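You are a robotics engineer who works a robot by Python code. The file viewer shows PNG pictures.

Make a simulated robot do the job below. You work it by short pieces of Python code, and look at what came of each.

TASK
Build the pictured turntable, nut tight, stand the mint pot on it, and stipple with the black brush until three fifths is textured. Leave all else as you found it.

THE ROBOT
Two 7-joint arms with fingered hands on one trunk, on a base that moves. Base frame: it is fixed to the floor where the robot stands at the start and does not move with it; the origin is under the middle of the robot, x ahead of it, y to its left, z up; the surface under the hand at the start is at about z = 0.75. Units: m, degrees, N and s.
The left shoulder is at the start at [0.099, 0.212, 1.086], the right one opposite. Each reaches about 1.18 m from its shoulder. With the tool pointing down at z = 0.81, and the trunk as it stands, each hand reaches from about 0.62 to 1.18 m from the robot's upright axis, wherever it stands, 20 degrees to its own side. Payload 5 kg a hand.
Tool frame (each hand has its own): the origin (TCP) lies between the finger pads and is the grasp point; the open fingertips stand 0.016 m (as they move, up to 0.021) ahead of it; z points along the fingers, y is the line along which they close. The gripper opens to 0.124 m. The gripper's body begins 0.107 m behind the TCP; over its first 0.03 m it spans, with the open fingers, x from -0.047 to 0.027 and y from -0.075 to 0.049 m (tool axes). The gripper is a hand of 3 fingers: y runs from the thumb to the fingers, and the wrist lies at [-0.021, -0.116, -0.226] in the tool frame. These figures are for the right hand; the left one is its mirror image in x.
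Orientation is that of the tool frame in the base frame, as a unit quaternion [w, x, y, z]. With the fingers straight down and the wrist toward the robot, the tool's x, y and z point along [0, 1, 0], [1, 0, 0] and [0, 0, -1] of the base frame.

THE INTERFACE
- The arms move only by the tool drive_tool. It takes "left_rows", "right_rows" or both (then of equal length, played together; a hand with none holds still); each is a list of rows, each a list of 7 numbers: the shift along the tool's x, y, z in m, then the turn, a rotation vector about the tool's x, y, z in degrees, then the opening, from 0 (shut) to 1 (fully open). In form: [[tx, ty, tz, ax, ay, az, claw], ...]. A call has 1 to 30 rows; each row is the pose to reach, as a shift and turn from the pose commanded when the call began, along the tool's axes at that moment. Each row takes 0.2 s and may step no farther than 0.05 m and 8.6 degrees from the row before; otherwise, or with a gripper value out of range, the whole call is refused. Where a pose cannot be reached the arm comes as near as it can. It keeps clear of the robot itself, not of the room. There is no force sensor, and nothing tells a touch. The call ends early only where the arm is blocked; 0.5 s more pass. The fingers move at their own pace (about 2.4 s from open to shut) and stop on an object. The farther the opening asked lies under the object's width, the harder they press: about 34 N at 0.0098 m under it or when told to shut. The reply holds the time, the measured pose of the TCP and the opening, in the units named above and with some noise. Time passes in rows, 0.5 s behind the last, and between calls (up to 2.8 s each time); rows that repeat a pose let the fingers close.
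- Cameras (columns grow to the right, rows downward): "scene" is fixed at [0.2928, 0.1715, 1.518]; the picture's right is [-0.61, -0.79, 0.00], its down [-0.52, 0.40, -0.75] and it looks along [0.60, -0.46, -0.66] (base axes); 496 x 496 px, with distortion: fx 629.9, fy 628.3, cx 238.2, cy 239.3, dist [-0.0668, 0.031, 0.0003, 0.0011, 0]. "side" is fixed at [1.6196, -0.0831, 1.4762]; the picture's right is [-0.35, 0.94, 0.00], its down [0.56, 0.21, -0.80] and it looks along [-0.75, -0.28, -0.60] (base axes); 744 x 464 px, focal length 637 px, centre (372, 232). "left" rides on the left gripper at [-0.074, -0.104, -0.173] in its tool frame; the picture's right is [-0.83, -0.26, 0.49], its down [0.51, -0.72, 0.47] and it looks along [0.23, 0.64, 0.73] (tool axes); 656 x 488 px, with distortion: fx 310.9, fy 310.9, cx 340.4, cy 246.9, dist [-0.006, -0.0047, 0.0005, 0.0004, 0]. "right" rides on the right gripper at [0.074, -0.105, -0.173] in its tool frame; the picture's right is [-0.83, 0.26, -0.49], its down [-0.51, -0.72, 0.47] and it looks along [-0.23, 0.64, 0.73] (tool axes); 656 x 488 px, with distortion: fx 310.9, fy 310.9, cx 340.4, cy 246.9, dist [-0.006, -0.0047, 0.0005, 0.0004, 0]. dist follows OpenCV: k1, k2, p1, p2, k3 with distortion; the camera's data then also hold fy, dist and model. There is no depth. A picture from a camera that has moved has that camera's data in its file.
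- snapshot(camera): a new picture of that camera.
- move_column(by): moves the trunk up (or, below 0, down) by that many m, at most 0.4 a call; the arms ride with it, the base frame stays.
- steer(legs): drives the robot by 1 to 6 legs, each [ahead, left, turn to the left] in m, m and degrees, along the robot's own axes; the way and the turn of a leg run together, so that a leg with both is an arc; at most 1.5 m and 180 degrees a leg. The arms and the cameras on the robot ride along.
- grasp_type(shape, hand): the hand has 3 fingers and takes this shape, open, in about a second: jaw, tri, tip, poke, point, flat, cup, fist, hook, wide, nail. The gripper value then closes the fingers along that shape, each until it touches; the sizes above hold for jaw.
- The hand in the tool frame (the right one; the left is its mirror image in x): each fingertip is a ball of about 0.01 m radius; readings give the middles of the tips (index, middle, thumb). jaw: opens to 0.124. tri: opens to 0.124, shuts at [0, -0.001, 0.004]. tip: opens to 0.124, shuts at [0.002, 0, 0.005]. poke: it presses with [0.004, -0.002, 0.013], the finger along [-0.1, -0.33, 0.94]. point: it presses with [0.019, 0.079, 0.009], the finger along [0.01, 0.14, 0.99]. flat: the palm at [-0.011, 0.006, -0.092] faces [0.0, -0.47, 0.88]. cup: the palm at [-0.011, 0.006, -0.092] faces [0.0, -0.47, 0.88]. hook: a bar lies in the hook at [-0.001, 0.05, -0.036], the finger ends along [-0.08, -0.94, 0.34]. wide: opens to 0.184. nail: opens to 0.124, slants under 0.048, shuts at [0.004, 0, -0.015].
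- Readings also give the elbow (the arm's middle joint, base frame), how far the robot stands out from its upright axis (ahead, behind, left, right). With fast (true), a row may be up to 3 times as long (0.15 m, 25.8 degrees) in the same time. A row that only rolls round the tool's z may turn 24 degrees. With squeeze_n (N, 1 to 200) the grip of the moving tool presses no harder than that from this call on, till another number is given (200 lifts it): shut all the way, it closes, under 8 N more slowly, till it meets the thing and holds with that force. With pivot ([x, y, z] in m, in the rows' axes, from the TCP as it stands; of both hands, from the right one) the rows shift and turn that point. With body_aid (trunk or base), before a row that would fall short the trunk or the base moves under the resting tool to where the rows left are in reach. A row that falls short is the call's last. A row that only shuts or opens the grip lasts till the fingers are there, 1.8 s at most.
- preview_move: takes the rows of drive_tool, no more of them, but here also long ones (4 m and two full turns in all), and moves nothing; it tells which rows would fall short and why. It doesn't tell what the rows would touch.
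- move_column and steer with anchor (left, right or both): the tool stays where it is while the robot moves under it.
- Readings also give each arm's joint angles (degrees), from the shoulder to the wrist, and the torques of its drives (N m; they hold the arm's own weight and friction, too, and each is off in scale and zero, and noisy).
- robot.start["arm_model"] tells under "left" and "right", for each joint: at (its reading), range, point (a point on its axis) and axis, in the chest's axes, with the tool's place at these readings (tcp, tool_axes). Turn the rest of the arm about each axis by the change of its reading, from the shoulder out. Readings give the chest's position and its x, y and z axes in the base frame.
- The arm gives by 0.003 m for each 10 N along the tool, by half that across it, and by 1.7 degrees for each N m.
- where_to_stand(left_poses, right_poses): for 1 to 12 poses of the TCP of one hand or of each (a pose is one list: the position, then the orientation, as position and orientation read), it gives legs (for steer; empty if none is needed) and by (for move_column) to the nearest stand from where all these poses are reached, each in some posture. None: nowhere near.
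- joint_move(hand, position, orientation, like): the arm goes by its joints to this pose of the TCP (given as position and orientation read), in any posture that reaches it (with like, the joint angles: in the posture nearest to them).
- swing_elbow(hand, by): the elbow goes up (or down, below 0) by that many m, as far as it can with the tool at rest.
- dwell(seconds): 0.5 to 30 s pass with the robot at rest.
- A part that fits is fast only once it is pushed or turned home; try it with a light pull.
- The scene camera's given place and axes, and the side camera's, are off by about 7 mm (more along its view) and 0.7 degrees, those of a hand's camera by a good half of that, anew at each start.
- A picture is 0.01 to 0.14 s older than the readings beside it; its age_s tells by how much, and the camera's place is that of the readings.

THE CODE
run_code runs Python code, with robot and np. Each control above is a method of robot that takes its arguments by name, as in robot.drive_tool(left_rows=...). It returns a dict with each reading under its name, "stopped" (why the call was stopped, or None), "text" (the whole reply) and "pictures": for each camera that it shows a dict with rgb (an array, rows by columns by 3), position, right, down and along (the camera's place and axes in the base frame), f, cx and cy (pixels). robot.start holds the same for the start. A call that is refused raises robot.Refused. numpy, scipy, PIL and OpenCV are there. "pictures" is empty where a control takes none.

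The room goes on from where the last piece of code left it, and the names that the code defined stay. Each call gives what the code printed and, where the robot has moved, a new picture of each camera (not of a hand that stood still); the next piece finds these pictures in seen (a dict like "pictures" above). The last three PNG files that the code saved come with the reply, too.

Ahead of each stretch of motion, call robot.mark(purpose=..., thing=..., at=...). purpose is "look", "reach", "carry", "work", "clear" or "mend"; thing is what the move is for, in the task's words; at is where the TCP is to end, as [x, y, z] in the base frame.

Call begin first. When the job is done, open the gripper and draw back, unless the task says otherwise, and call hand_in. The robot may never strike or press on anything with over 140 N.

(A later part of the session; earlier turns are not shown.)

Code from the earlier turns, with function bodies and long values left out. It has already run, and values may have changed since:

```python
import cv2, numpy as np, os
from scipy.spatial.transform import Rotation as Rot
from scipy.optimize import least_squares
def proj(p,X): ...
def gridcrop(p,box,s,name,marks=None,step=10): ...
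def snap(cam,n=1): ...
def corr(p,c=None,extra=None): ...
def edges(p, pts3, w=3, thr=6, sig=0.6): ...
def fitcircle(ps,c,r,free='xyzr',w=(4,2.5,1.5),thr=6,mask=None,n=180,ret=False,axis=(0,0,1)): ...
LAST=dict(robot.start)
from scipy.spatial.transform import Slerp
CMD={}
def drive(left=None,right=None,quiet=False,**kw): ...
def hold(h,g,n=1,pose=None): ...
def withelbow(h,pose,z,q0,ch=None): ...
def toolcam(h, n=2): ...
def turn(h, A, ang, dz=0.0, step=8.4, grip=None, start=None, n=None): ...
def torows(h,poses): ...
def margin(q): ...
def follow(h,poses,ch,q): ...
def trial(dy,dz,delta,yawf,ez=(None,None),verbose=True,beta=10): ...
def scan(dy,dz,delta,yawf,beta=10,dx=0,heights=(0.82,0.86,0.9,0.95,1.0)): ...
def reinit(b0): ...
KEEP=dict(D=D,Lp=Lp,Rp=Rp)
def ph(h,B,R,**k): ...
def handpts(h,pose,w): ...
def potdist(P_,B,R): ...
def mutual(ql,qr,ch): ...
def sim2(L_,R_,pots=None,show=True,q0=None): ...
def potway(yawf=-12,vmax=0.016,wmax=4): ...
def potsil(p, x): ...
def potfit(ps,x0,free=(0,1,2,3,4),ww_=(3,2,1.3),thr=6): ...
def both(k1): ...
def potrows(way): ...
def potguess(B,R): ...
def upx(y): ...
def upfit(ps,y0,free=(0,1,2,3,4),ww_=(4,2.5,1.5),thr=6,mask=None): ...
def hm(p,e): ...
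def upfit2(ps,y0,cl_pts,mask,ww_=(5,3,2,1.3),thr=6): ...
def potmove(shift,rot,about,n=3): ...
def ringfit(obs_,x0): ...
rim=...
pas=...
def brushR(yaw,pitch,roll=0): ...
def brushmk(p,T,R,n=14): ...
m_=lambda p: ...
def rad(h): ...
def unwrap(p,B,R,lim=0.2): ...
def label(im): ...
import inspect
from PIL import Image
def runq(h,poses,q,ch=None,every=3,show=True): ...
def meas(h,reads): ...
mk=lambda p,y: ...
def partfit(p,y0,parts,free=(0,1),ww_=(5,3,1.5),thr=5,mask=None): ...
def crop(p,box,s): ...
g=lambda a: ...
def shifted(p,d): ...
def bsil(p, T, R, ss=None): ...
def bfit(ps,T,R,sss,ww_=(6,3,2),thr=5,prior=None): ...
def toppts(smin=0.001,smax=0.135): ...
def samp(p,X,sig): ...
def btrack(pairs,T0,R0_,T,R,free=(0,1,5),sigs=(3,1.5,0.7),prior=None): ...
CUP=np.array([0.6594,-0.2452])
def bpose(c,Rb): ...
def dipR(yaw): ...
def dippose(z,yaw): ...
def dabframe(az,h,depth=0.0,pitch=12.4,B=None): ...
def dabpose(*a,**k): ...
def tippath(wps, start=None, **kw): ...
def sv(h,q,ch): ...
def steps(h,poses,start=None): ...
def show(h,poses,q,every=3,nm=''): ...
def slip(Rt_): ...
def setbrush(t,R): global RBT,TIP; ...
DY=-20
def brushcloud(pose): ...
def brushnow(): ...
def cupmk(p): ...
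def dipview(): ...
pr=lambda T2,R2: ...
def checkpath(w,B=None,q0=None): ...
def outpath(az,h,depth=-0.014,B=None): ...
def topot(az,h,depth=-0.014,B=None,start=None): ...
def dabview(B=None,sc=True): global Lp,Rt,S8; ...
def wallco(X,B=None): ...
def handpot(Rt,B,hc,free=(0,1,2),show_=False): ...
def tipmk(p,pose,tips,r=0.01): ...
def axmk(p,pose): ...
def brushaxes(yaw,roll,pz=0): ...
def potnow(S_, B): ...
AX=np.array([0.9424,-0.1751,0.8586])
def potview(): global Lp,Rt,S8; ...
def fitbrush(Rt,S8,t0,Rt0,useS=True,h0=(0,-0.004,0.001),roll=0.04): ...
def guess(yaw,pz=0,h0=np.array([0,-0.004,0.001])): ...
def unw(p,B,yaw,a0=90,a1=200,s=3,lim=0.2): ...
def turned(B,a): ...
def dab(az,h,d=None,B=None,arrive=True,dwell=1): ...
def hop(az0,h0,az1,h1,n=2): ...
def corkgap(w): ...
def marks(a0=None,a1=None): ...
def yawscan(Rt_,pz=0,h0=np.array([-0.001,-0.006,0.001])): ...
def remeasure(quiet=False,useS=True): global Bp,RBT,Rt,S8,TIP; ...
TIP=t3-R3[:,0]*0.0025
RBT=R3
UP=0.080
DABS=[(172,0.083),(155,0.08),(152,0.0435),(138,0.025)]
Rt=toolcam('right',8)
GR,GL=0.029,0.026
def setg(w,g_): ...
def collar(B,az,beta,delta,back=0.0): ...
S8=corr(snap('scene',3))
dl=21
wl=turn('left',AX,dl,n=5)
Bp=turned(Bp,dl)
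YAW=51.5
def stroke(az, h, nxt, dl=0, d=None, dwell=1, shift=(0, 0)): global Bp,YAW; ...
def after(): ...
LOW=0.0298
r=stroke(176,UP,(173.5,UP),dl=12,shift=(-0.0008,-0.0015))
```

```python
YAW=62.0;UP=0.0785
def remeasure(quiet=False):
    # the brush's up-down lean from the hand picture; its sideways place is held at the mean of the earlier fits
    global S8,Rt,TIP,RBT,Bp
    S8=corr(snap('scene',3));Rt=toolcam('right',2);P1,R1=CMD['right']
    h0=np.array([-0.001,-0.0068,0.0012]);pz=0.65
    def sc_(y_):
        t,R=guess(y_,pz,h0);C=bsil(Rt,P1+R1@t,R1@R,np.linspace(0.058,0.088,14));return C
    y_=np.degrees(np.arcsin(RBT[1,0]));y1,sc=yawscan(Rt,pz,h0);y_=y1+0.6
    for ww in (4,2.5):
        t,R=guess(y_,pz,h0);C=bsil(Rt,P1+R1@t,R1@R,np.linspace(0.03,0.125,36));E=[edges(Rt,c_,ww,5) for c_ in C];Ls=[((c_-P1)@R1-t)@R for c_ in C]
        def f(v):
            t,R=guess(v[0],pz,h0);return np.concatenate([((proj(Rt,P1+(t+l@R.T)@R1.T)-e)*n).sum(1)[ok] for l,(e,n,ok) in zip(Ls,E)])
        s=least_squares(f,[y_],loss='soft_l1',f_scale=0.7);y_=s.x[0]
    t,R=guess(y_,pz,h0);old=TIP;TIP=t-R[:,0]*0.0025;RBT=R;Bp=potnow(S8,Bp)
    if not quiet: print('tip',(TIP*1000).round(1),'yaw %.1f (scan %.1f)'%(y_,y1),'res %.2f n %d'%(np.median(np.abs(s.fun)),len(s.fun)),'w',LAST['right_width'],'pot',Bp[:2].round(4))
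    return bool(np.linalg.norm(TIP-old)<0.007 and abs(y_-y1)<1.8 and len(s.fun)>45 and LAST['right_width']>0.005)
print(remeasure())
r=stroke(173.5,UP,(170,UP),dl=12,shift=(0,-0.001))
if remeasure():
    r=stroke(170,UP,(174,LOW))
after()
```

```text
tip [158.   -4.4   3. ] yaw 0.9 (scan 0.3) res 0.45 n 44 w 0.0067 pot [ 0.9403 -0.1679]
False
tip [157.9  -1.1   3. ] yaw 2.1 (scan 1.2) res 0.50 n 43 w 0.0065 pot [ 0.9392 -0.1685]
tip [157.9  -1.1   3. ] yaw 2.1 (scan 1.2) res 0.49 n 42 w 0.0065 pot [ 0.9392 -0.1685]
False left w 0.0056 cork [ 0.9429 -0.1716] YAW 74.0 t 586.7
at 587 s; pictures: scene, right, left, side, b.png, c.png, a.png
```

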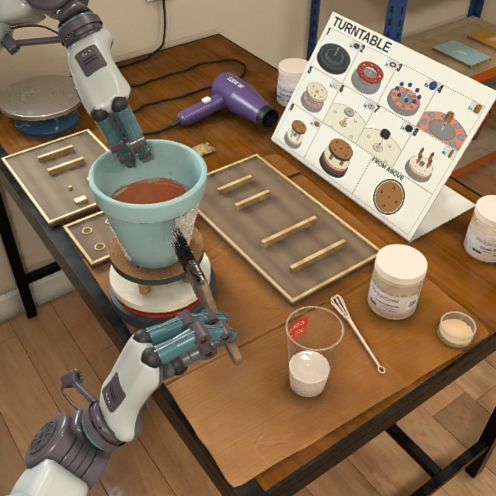

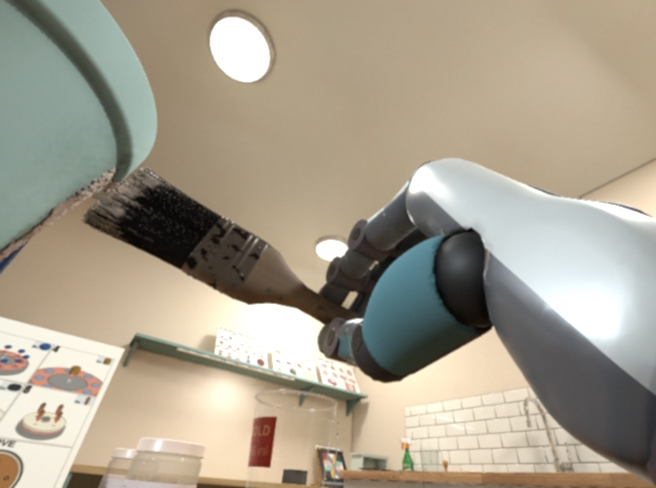

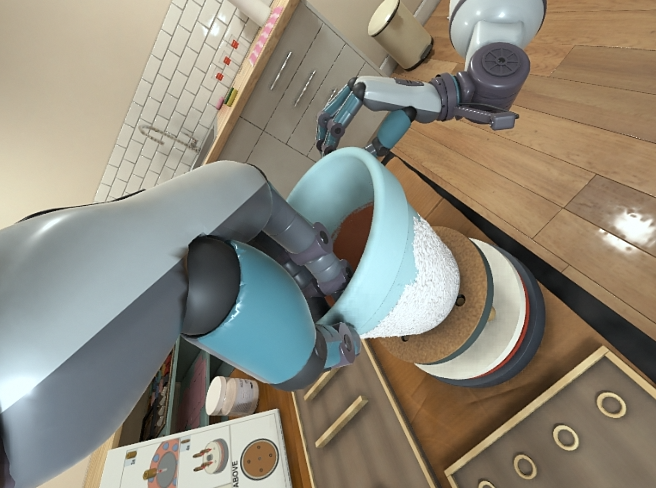

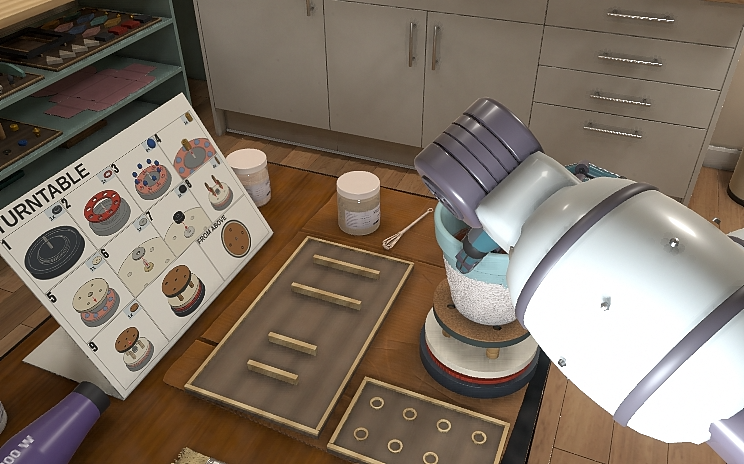

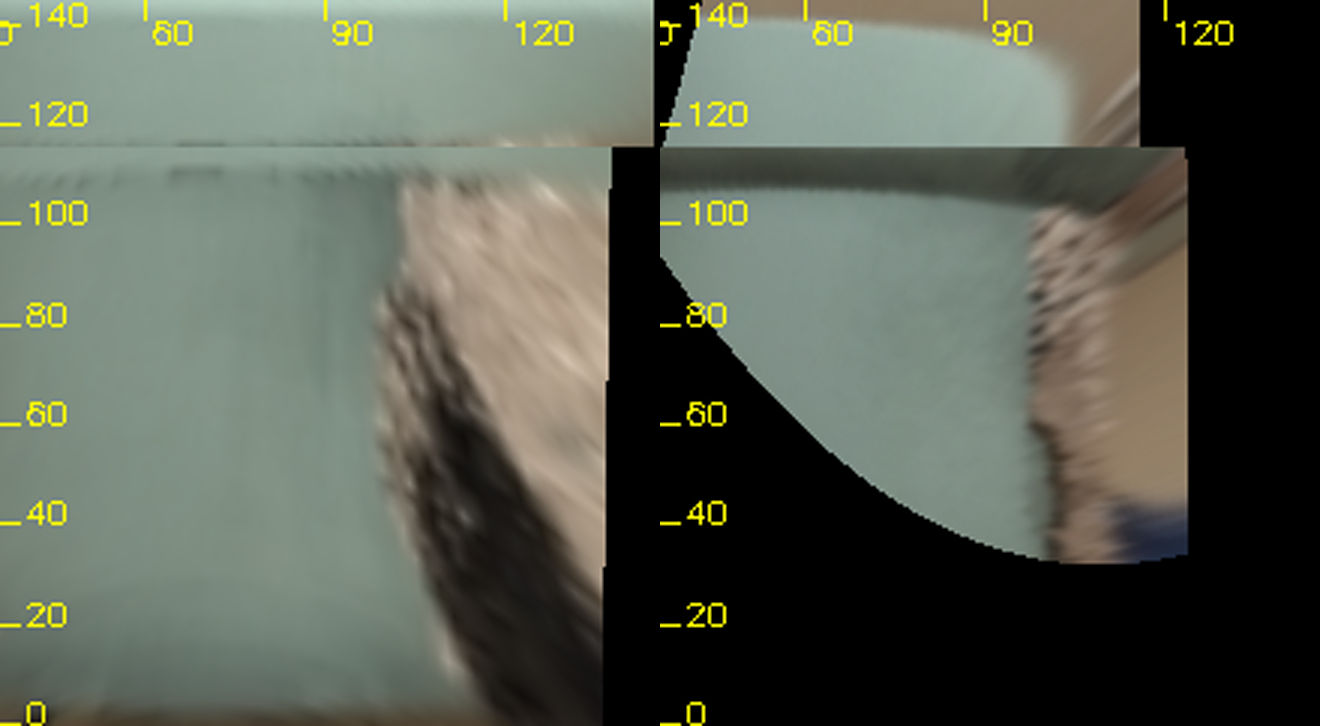

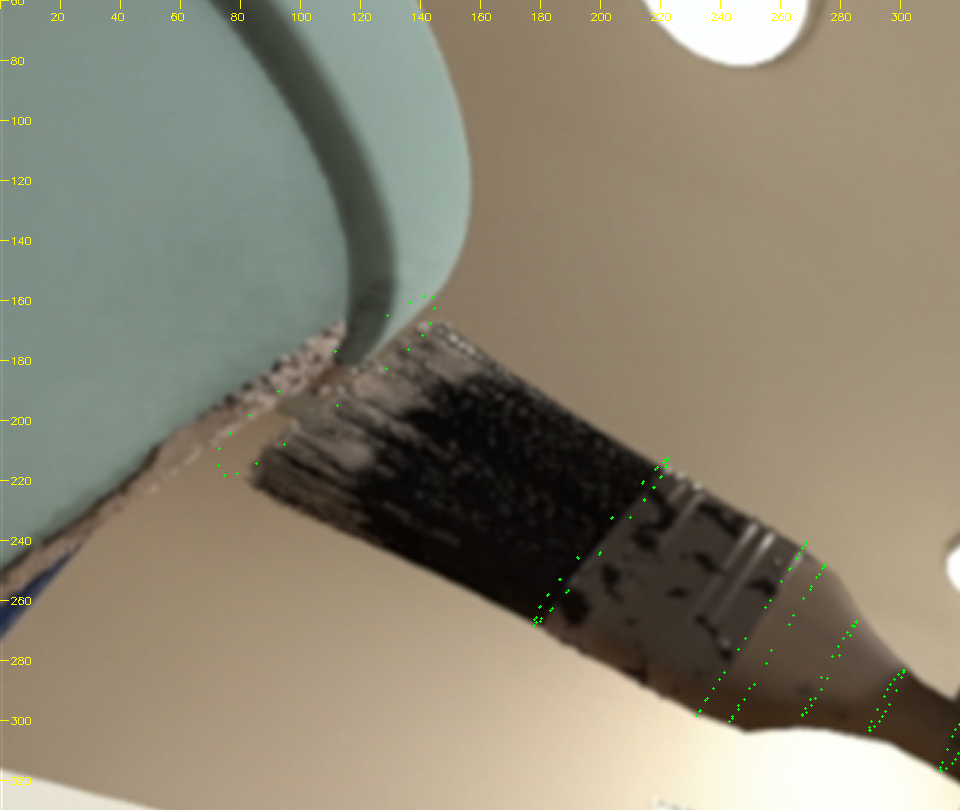

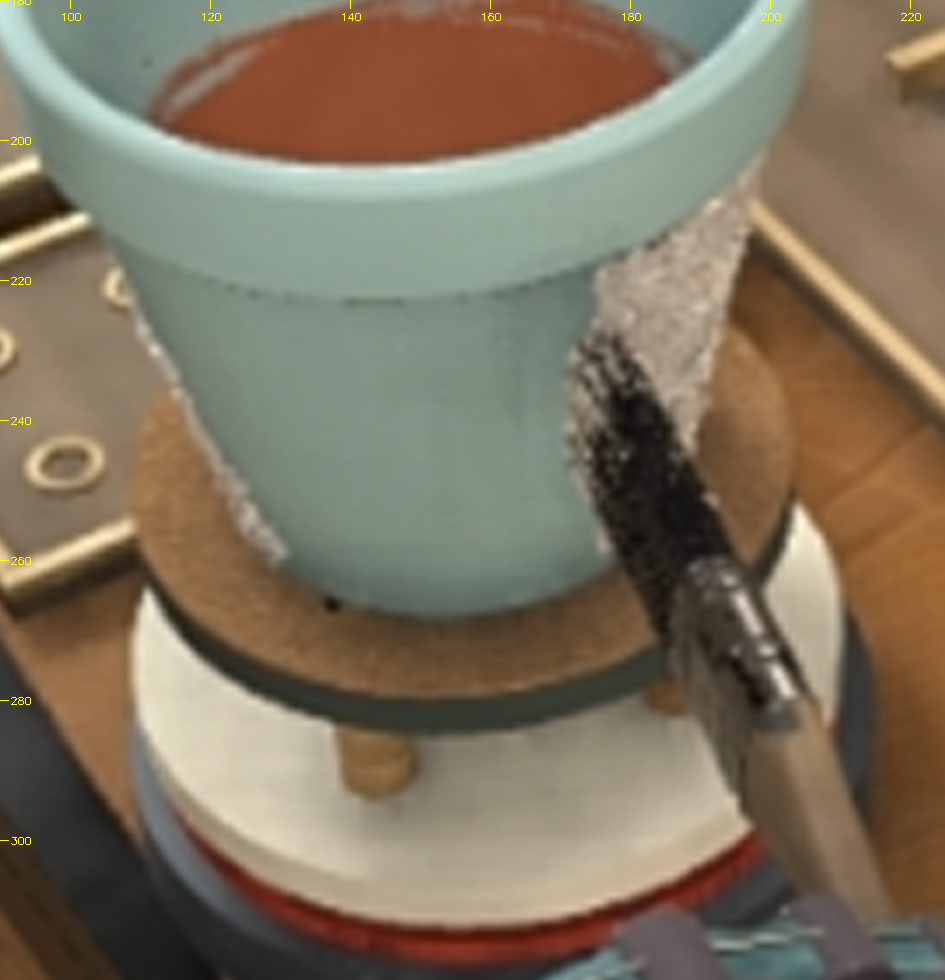

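```python
exec(inspect.getsource(remeasure).replace('len(s.fun)>45','len(s.fun)>30'))
DEP=0.005
def seq(lst):
    for i,(az,h,nxt,dl) in enumerate(lst):
        stroke(az,h,nxt,dl=dl,shift=(0,-0.0005) if dl else (0,0))
        if i<len(lst)-1 and not remeasure(): print('stop after',i);break
    return after()
seq([(170,UP,(174,LOW),0),(174,LOW,(171,LOW),14),(171,LOW,(169.5,UP),0)])
```

```text
tip [158.   -3.9   3. ] yaw 1.0 (scan 0.6) res 0.50 n 43 w 0.0056 pot [ 0.9396 -0.1685]
tip [157.9  -2.    3. ] yaw 1.7 (scan 1.2) res 0.48 n 42 w 0.0066 pot [ 0.9385 -0.1697]
tip [158.   -3.8   3. ] yaw 1.1 (scan 0.6) res 0.69 n 46 w 0.0068 pot [ 0.9385 -0.1696]
True left w 0.006 cork [ 0.9429 -0.1718] YAW 88.0 t 593.9
at 594 s; pictures: scene, left, side, b.png, c.png, a.png
```

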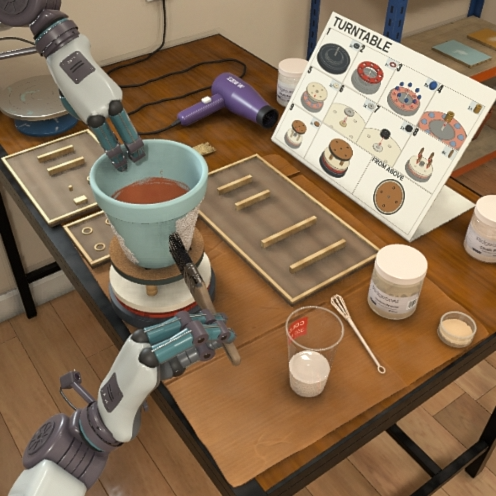

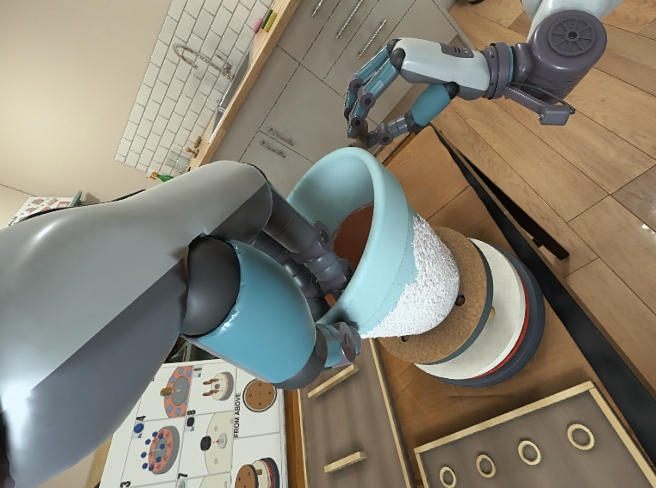

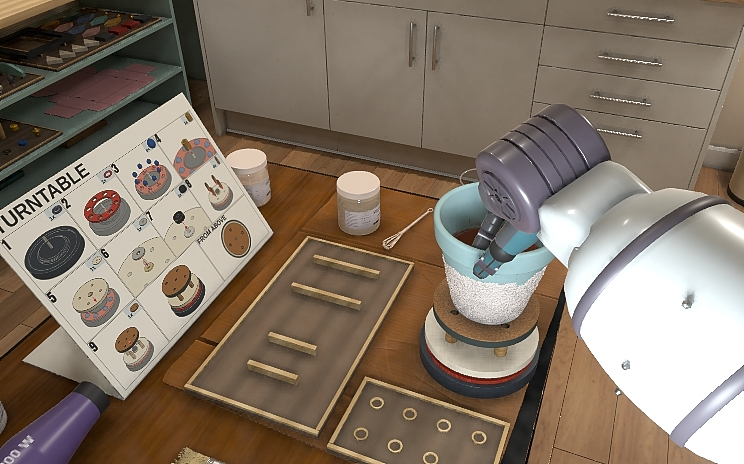

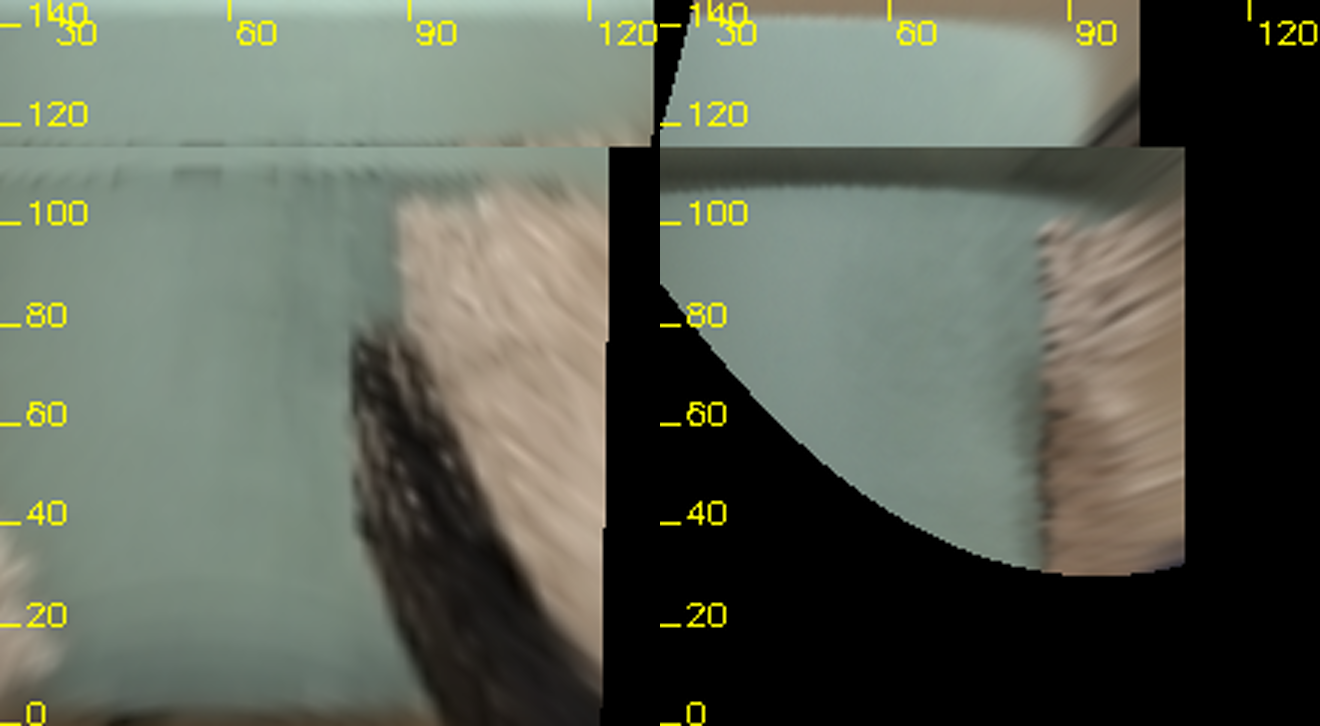

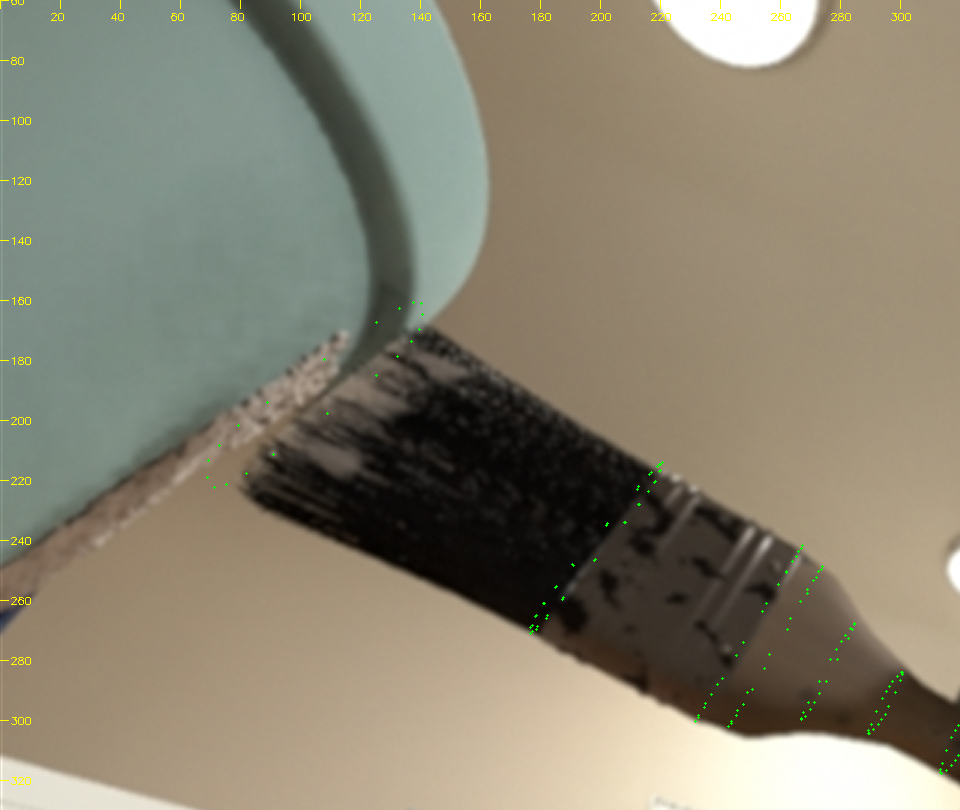

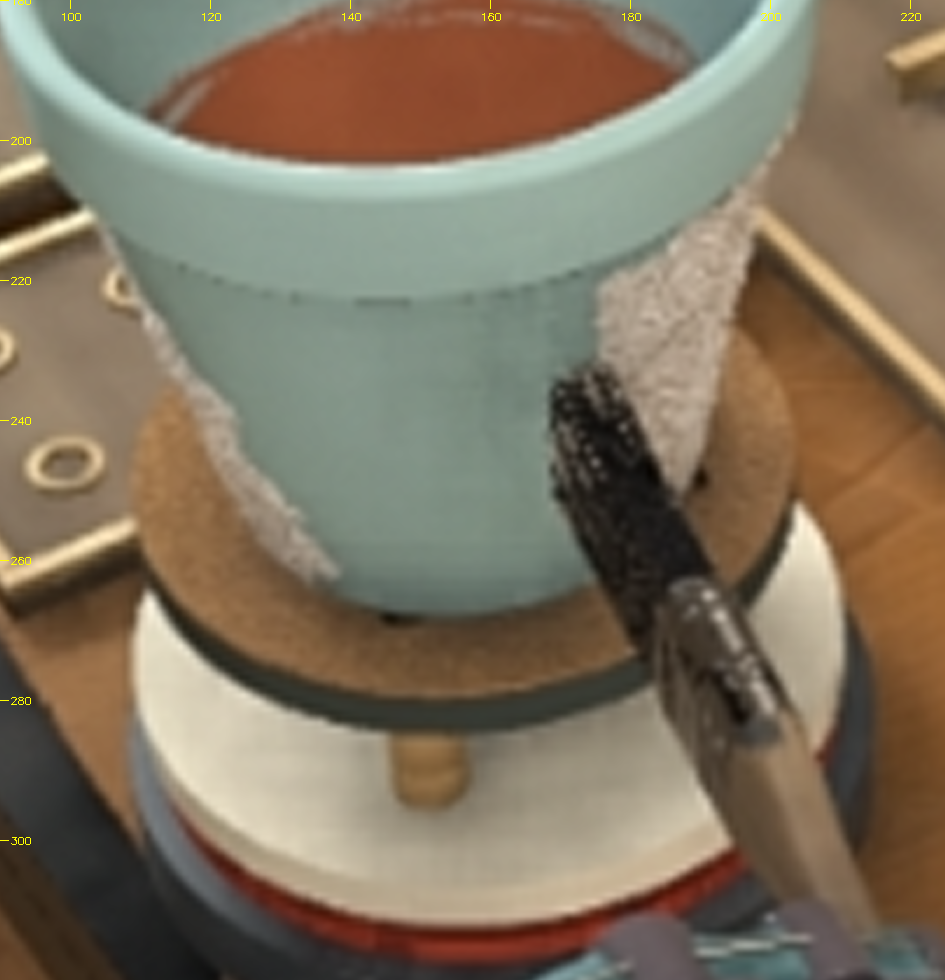

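```python
DABB=(TIP.copy(),RBT.copy());DABS.pop()
def tocup(z=0.897):
    P_,R_=CMD['right'];c1=P_+R_@TIP;Rb1=R_@RBT;c2=c1-Rb1[:,0]*0.03;sl=Slerp([0,1],Rot.from_matrix([dipR(DY),Rb1]))
    return setg(tippath([(c2,sl(0.93).as_matrix()),(np.r_[CUP,0.92]*0.85+0.15*c2,sl(0.12).as_matrix()),(np.r_[CUP,z],dipR(DY))],vmax=0.035,wmax=7.5),GR)
TIP=np.array([0.159,0.003,0.003]);RBT=brushaxes(3.0,2.3,0.6)
w=tocup();o,Q=checkpath(w)
robot.mark(purpose='carry',thing='black brush to the paste cup',at=[float(x) for x in w[-1][0]])
r=drive(right=w,squeeze_n=30);print(r['right_joint angles'])
S8=corr(snap('scene',6));D8=corr(snap('side',6));Rt=toolcam('right',4);S=S8;D=D8
dipview()
KEEP['S_88']=S8;KEEP['D_88']=D8;KEEP['L_88']=corr(snap('left',6));B88=Bp.copy()
```

```text
n 16 sv min 0.054 dqmax 16 margin 2 cam 0.26 table 0.074 end [  93.   53.  -90.  113.  155.   43. -170.] [0.26 0.24 1.17]
brush: cup pot turntable | hand: cup pot turntable | other arm
[0.023 0.021 0.058 0.072 0.102 0.143 0.193] [15  0  0  0 15  0 15] steps [0.029 7.1  ]
right: cmd [ 0.6649 -0.2455  1.056 ] meas-cmd mm [0.1 1.7 0.5] rot [-0.1 -0.1  0.2] w 0.0067 elbow [0.26 0.24 1.16]
[89.0, 52.9, -85.5, 113.2, 155.2, 41.7, -172.5]
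at 598 s; pictures: scene, right, side, a.png, b.png, c.png
```

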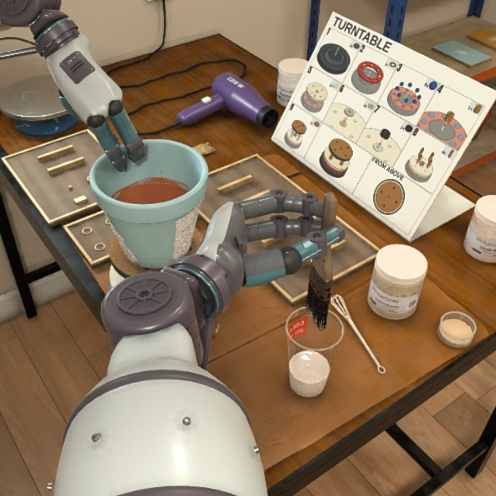

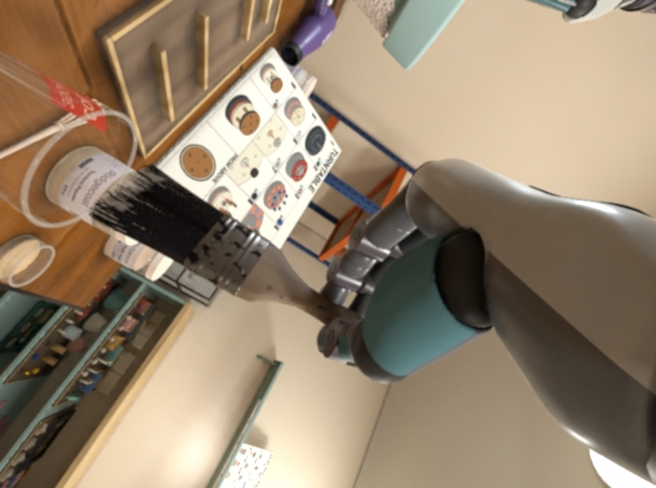

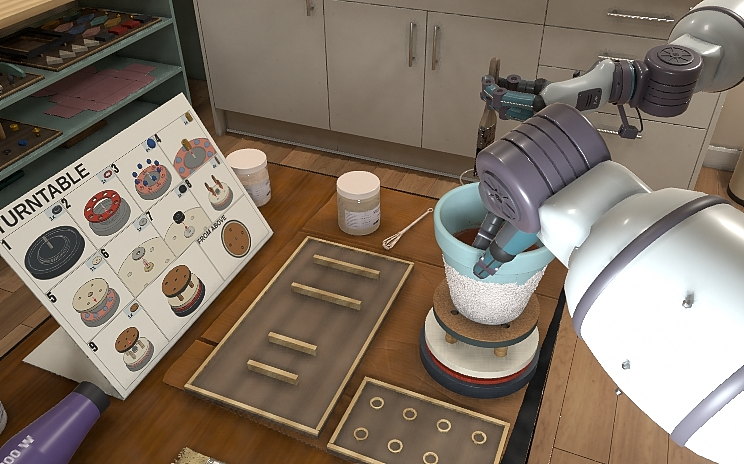

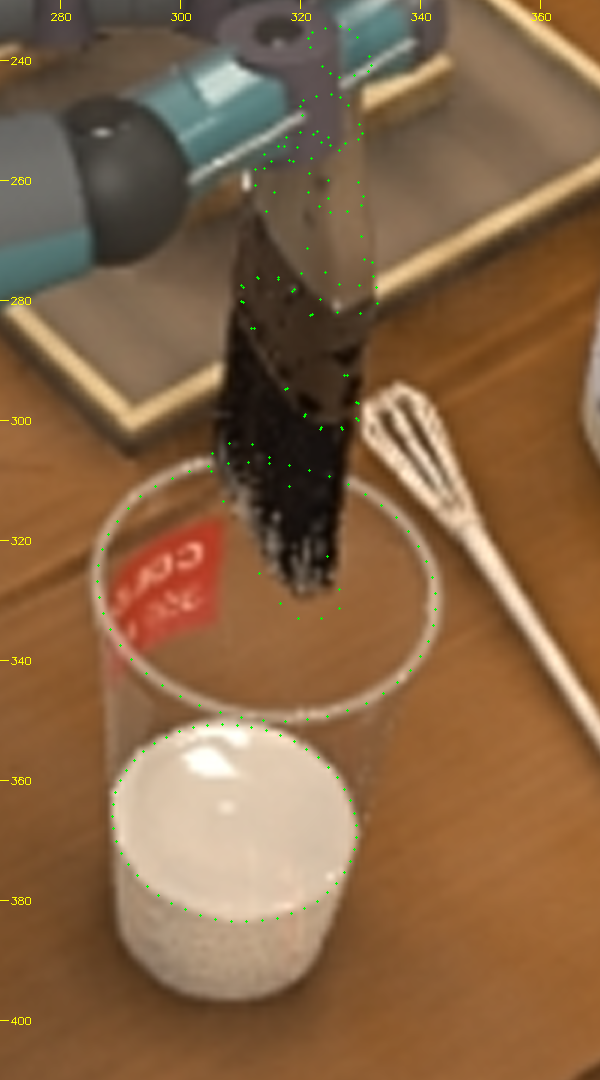

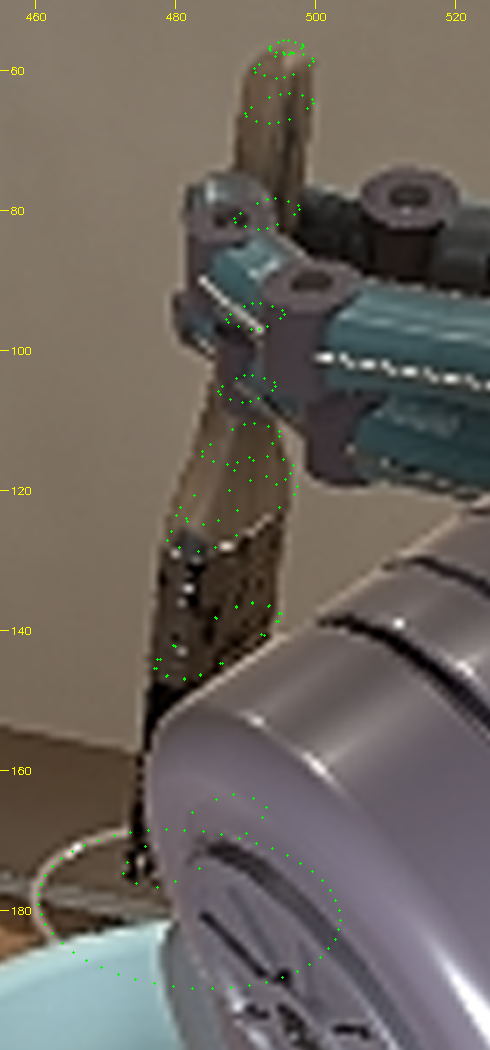

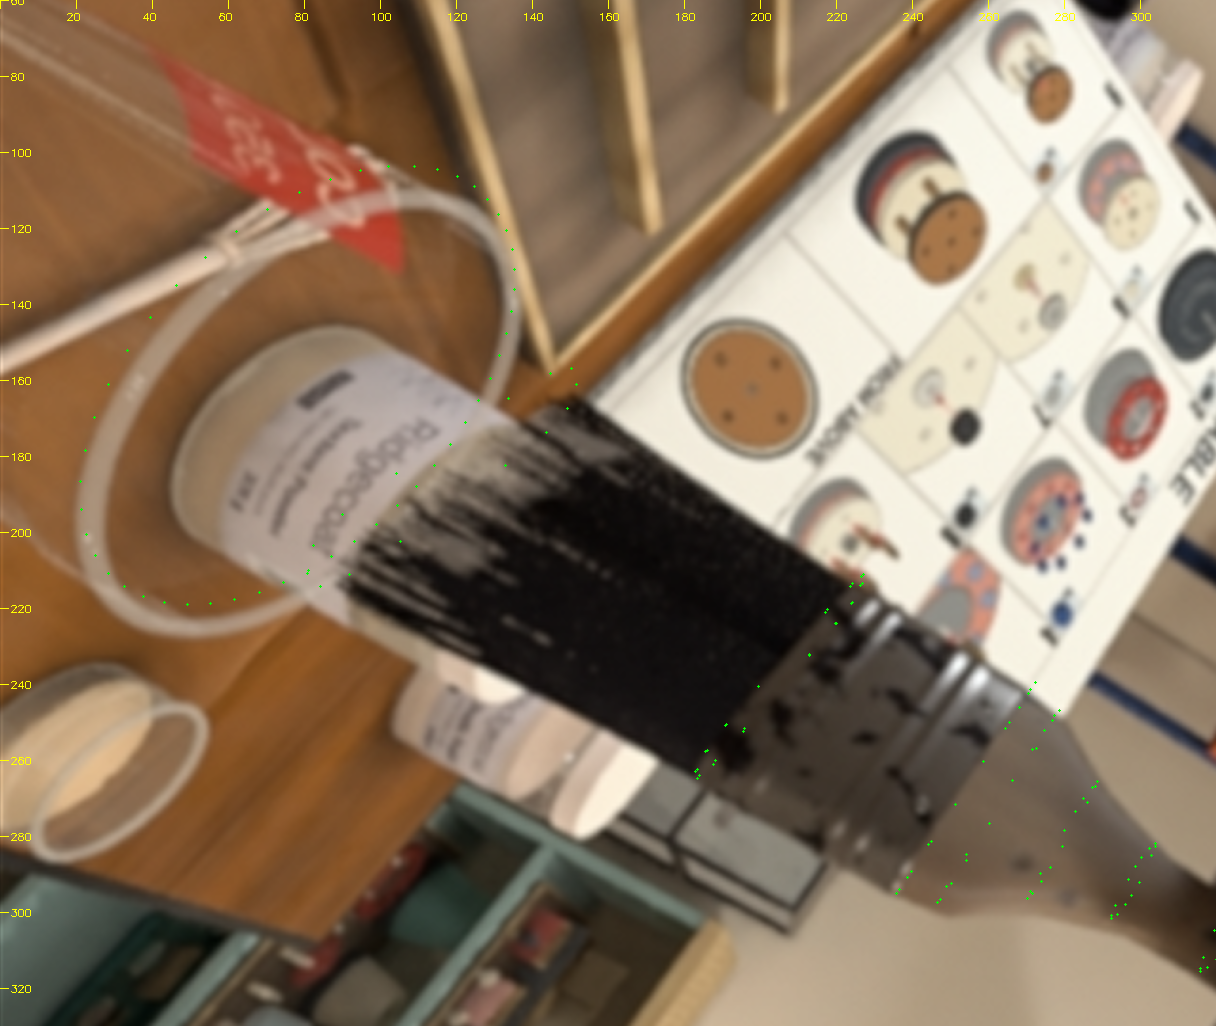

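```python
q=np.array(LAST['right_joint angles'])
T,R=brushnow();T_=T.copy()
Tn,Rn,info=bfit([S8,D8],T,R,[np.linspace(0.012,0.10,34),np.r_[np.linspace(0.066,0.125,24),np.linspace(0.178,0.197,8)]],ww_=(3,2,1.5),prior=lambda T2,R2:np.r_[np.full(5,(T2[2]-T_[2])*1000),np.full(10,Rot.from_matrix(R.T@R2).as_rotvec()[0]*40)])
print(((Tn-T)*1000).round(1),np.degrees(Rot.from_matrix(Rn@R.T).as_rotvec()).round(1),info)
print('cup',fitcircle([S8],rim[:3],rim[3],'xy',mask=lambda p,pts,x:np.abs(proj(p,pts)[:,0]-317)>13 )[0],fitcircle([S8],pas[:3],pas[3],'xy')[0])
for z in (None,1.25,1.05,0.95):
    q1=q if z is None else withelbow('right',CMD['right'],z,q)
    print(z,q1.round())
    if margin(q1)<-1: continue
    w=tippath([(np.r_[CUP,0.768],dipR(DY))],vmax=0.025);Q=show('right',w,q1,nm='dip')
    w2=tippath([(np.r_[CUP,0.893],dipR(DY))],start=w[-1][:2],vmax=0.03);w2+=topot(171,UP,start=w2[-1][:2]);Q=show('right',w2,Q[-1],nm='  back')
print(robot.preview_move(right_rows=torows('right',setg(w,GR)))['text'][:300])
```

```text
[ 3.7 -1.5  0.4] [-0.1 -1.1  0.1] (138, np.float64(0.35))
cup [ 0.6594 -0.2474  0.8774  0.0375] [ 0.6601 -0.2456  0.7919  0.0289]
None [  89.   53.  -86.  113.  155.   42. -172.]
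dip n 8 sv min 0.098 dqmax 3 margin 2 cam 0.27 table 0.082 end [  80.   49.  -88.  104.  137.   41. -159.] [0.28 0.25 1.1 ]
    q5/q6 [(153, 42), (145, 41), (137, 41)]
  back n 23 sv min 0.096 dqmax 10 margin 2 cam 0.26 table 0.062 end [ 51.  33. -70.  93.  87.  87. -57.] [0.39 0.33 0.92]
    q5/q6 [(138, 41), (147, 41), (154, 42), (138, 42), (115, 48), (99, 61), (90, 74), (87, 86)]
1.25 [ 110.   51. -111.  113.  151.   48. -156.]
dip n 8 sv min 0.116 dqmax 2 margin 14 cam 0.18 table 0.082 end [  98.   47. -112.  104.  137.   50. -146.] [0.29 0.2  1.18]
    q5/q6 [(150, 48), (143, 49), (137, 50)]
  back n 23 sv min 0.112 dqmax 9 margin 13 cam 0.18 table 0.062 end [ 67.  35. -93.  93. 100. 101. -56.] [0.38 0.25 0.98]
    q5/q6 [(137, 50), (145, 48), (150, 47), (137, 50), (118, 59), (105, 74), (100, 89), (99, 100)]
1.05 [  93.   53.  -90.  113.  155.   43. -170.]
dip n 8 sv min 0.099 dqmax 3 margin 3 cam 0.26 table 0.082 end [  81.   49.  -89.  104.  137.   42. -159.] [0.28 0.25 1.1 ]
    q5/q6 [(153, 42), (145, 42), (137, 41)]
  back n 23 sv min 0.096 dqmax 10 margin 2 cam 0.26 table 0.062 end [ 51.  33. -71.  93.  87.  87. -57.] [0.39 0.33 0.92]
    q5/q6 [(137, 41), (147, 42), (154, 42), (138, 42), (115, 48), (99, 61), (90, 75), (87, 86)]
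0.95 [  93.   53.  -90.  113.  155.   43. -170.]
dip n 8 sv min 0.099 dqmax 3 margin 3 cam 0.26 table 0.082 end [  81.   49.  -89.  104.  137.   42. -159.] [0.28 0.25 1.1 ]
    q5/q6 [(153, 42), (145, 42), (137, 41)]
  back n 23 sv min 0.096 dqmax 10 margin 2 cam 0.26 table 0.062 end [ 51.  33. -71.  93.  87.  87. -57.] [0.39 0.33 0.92]
    q5/q6 [(137, 41), (147, 42), (154, 42), (138, 42), (115, 48), (99, 61), (90, 75), (87, 86)]
every row is in reach
right fingertips at the last pose, as now bent (base frame): [[0.673, -0.253, 0.914], [0.674, -0.252, 0.938], [0.647, -0.244, 0.926]]
at 598 s; pictures: scene, side
```

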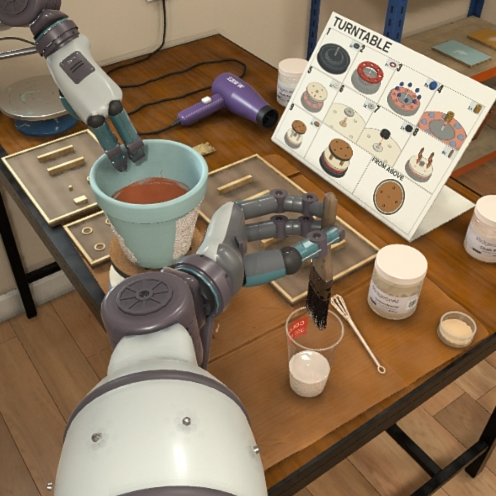

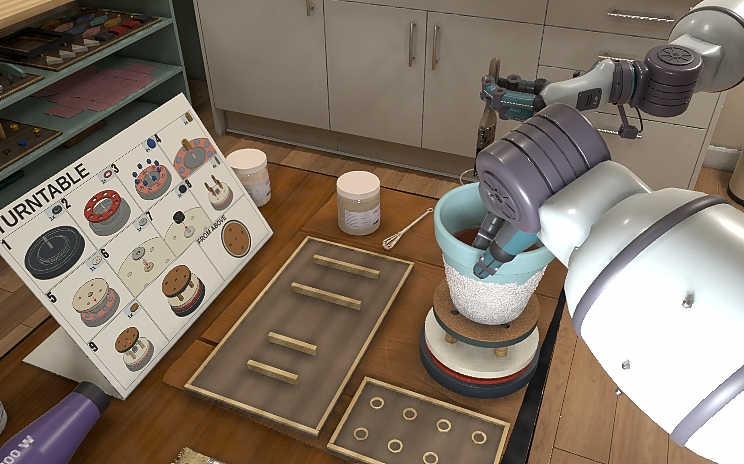

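```python
CD=CUP+(-0.0004,-0.0004)
w=setg([bpose(np.r_[CD,z],dipR(DY))+(0.0,) for z in (0.885,0.86,0.832,0.808,0.79,0.777,0.770)],GR)
robot.mark(purpose='work',thing='black brush into the paste',at=[float(x) for x in w[-1][0]])
r=drive(right=w,squeeze_n=30)
S8=corr(snap('scene',4));Rt=toolcam('right',4)
gridcrop(S8,(275,290,355,410),7,'a.png',np.vstack([cupmk(S8)]),step=20)
gridcrop(Rt,(0,60,360,360),3.2,'c.png',None,step=20)
Image.fromarray(unw(S8,Bp,YAW,0,140,4)).save('b.png')
```

```text
right: cmd [ 0.6645 -0.2459  0.929 ] meas-cmd mm [ 1.6  0.6 -0.3] rot [-0.1 -0.2  0.2] w 0.0067 elbow [0.28 0.23 1.13]
at 600 s; pictures: scene, right, side, a.png, c.png, b.png
```

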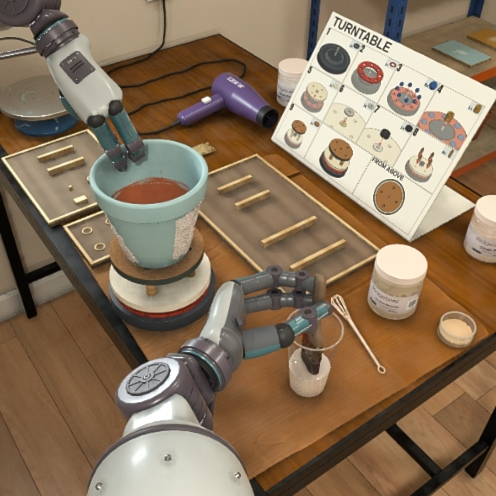

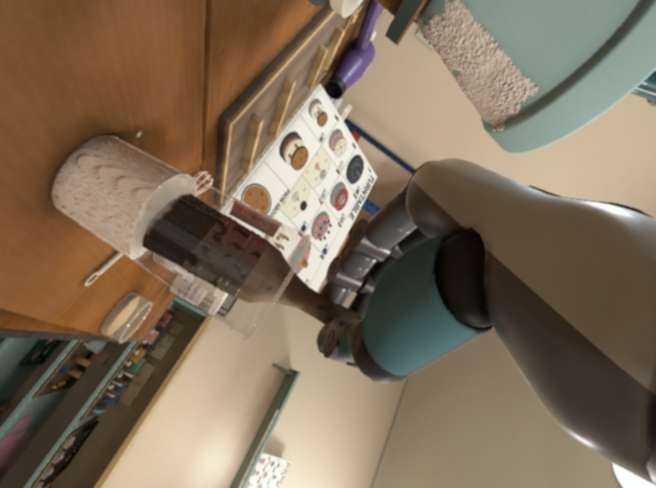

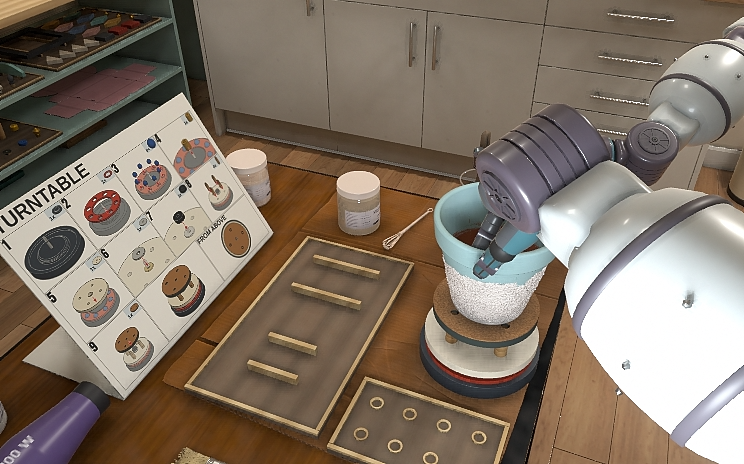

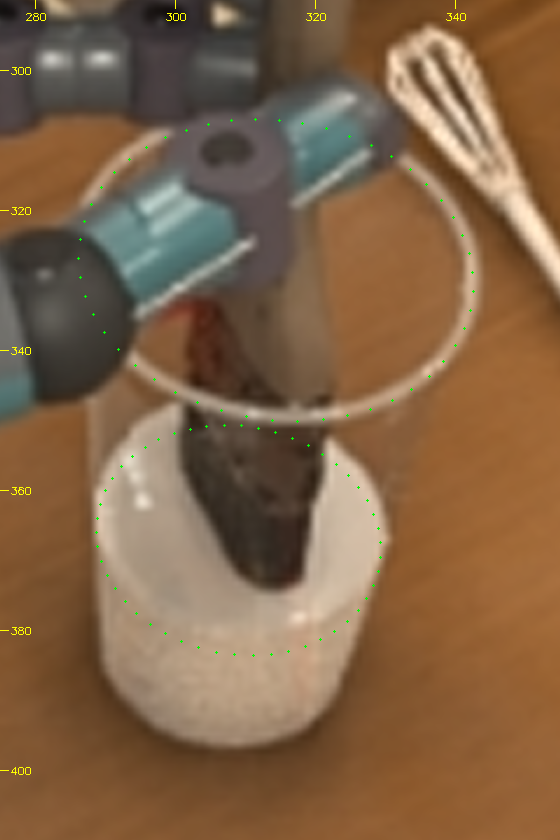

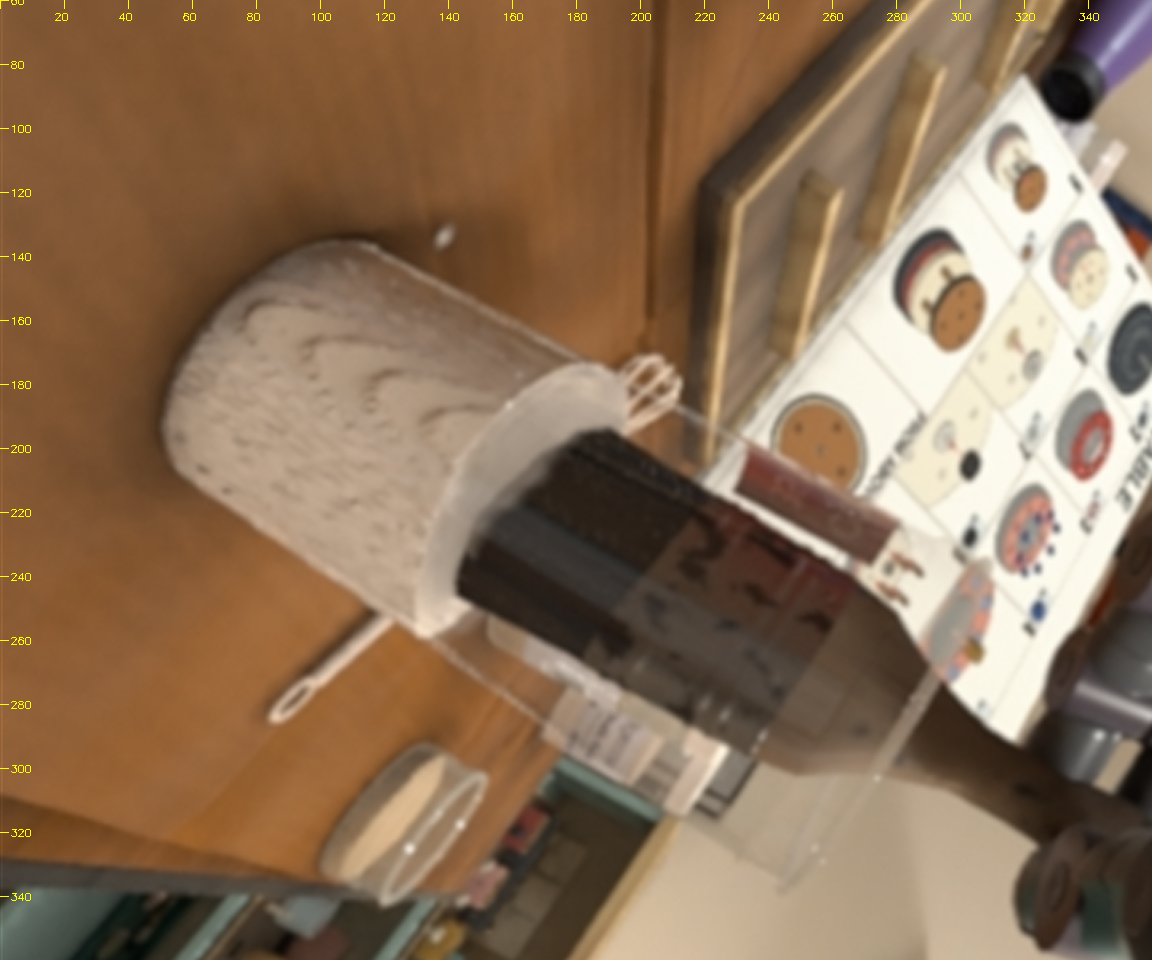

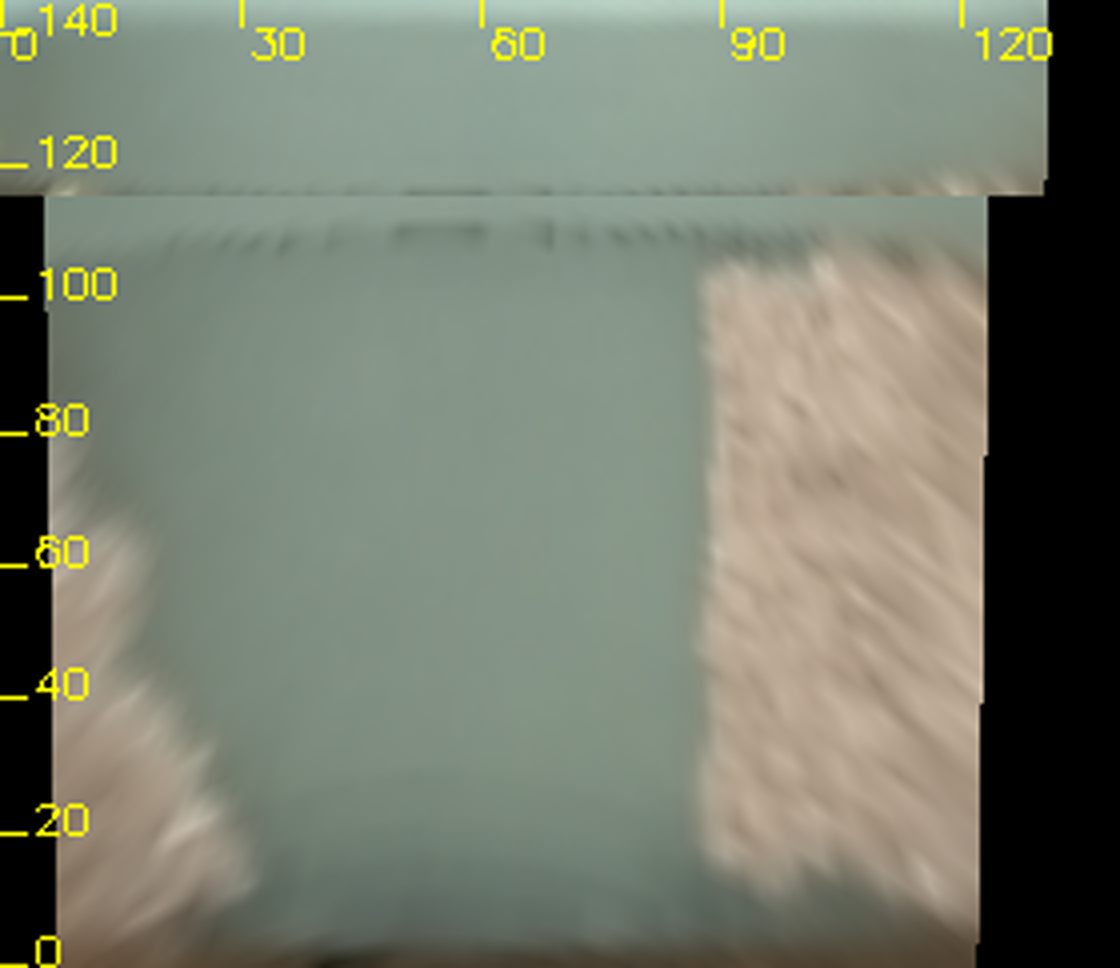

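```python
KEEP['S_88']=S8;KEEP['R_88']=Rt
up=setg([bpose(np.r_[CD,z],dipR(DY))+(0.0,) for z in (0.776,0.786,0.80,0.822,0.85,0.877,0.897)],GR)
DIPB=(TIP.copy(),RBT.copy())
TIP,RBT=DABB
w=up+setg(topot(169,UP,depth=-0.016,start=up[-1][:2]),GR)
o,Q=checkpath(w)
assert o[8:].min()>0.01 and steps('right',w)[1]<8.5
robot.mark(purpose='carry',thing='black brush, loaded, to the mint pot',at=[float(x) for x in w[-1][0]])
r=drive(right=w,squeeze_n=30);print(r['right_joint angles']);after()
```

```text
n 23 sv min 0.104 dqmax 9 margin 7 cam 0.23 table 0.069 end [ 57.  33. -79.  94.  93.  96. -58.] [0.39 0.3  0.94]
brush: cup pot turntable | hand: cup pot turntable | other arm
[0.001 0.016 0.054 0.036 0.093 0.127 0.193] [ 2 22 22  0  4  0  6] steps [0.028 7.141]
right: cmd [ 0.704  -0.1225  0.9097] meas-cmd mm [ 0.3  1.4 -0.6] rot [-0.1 -0.3  0.1] w 0.0072 elbow [0.38 0.29 0.95]
[58.8, 33.5, -82.0, 94.2, 94.1, 97.4, -57.9]
tip [158.   -4.3   3. ] yaw 0.9 (scan 0.3) res 0.66 n 45 w 0.0072 pot [ 0.9382 -0.1692]
True left w 0.006 cork [ 0.9428 -0.1715] YAW 88.0 t 605.1
at 606 s; pictures: scene, right, side, b.png, c.png, a.png
```

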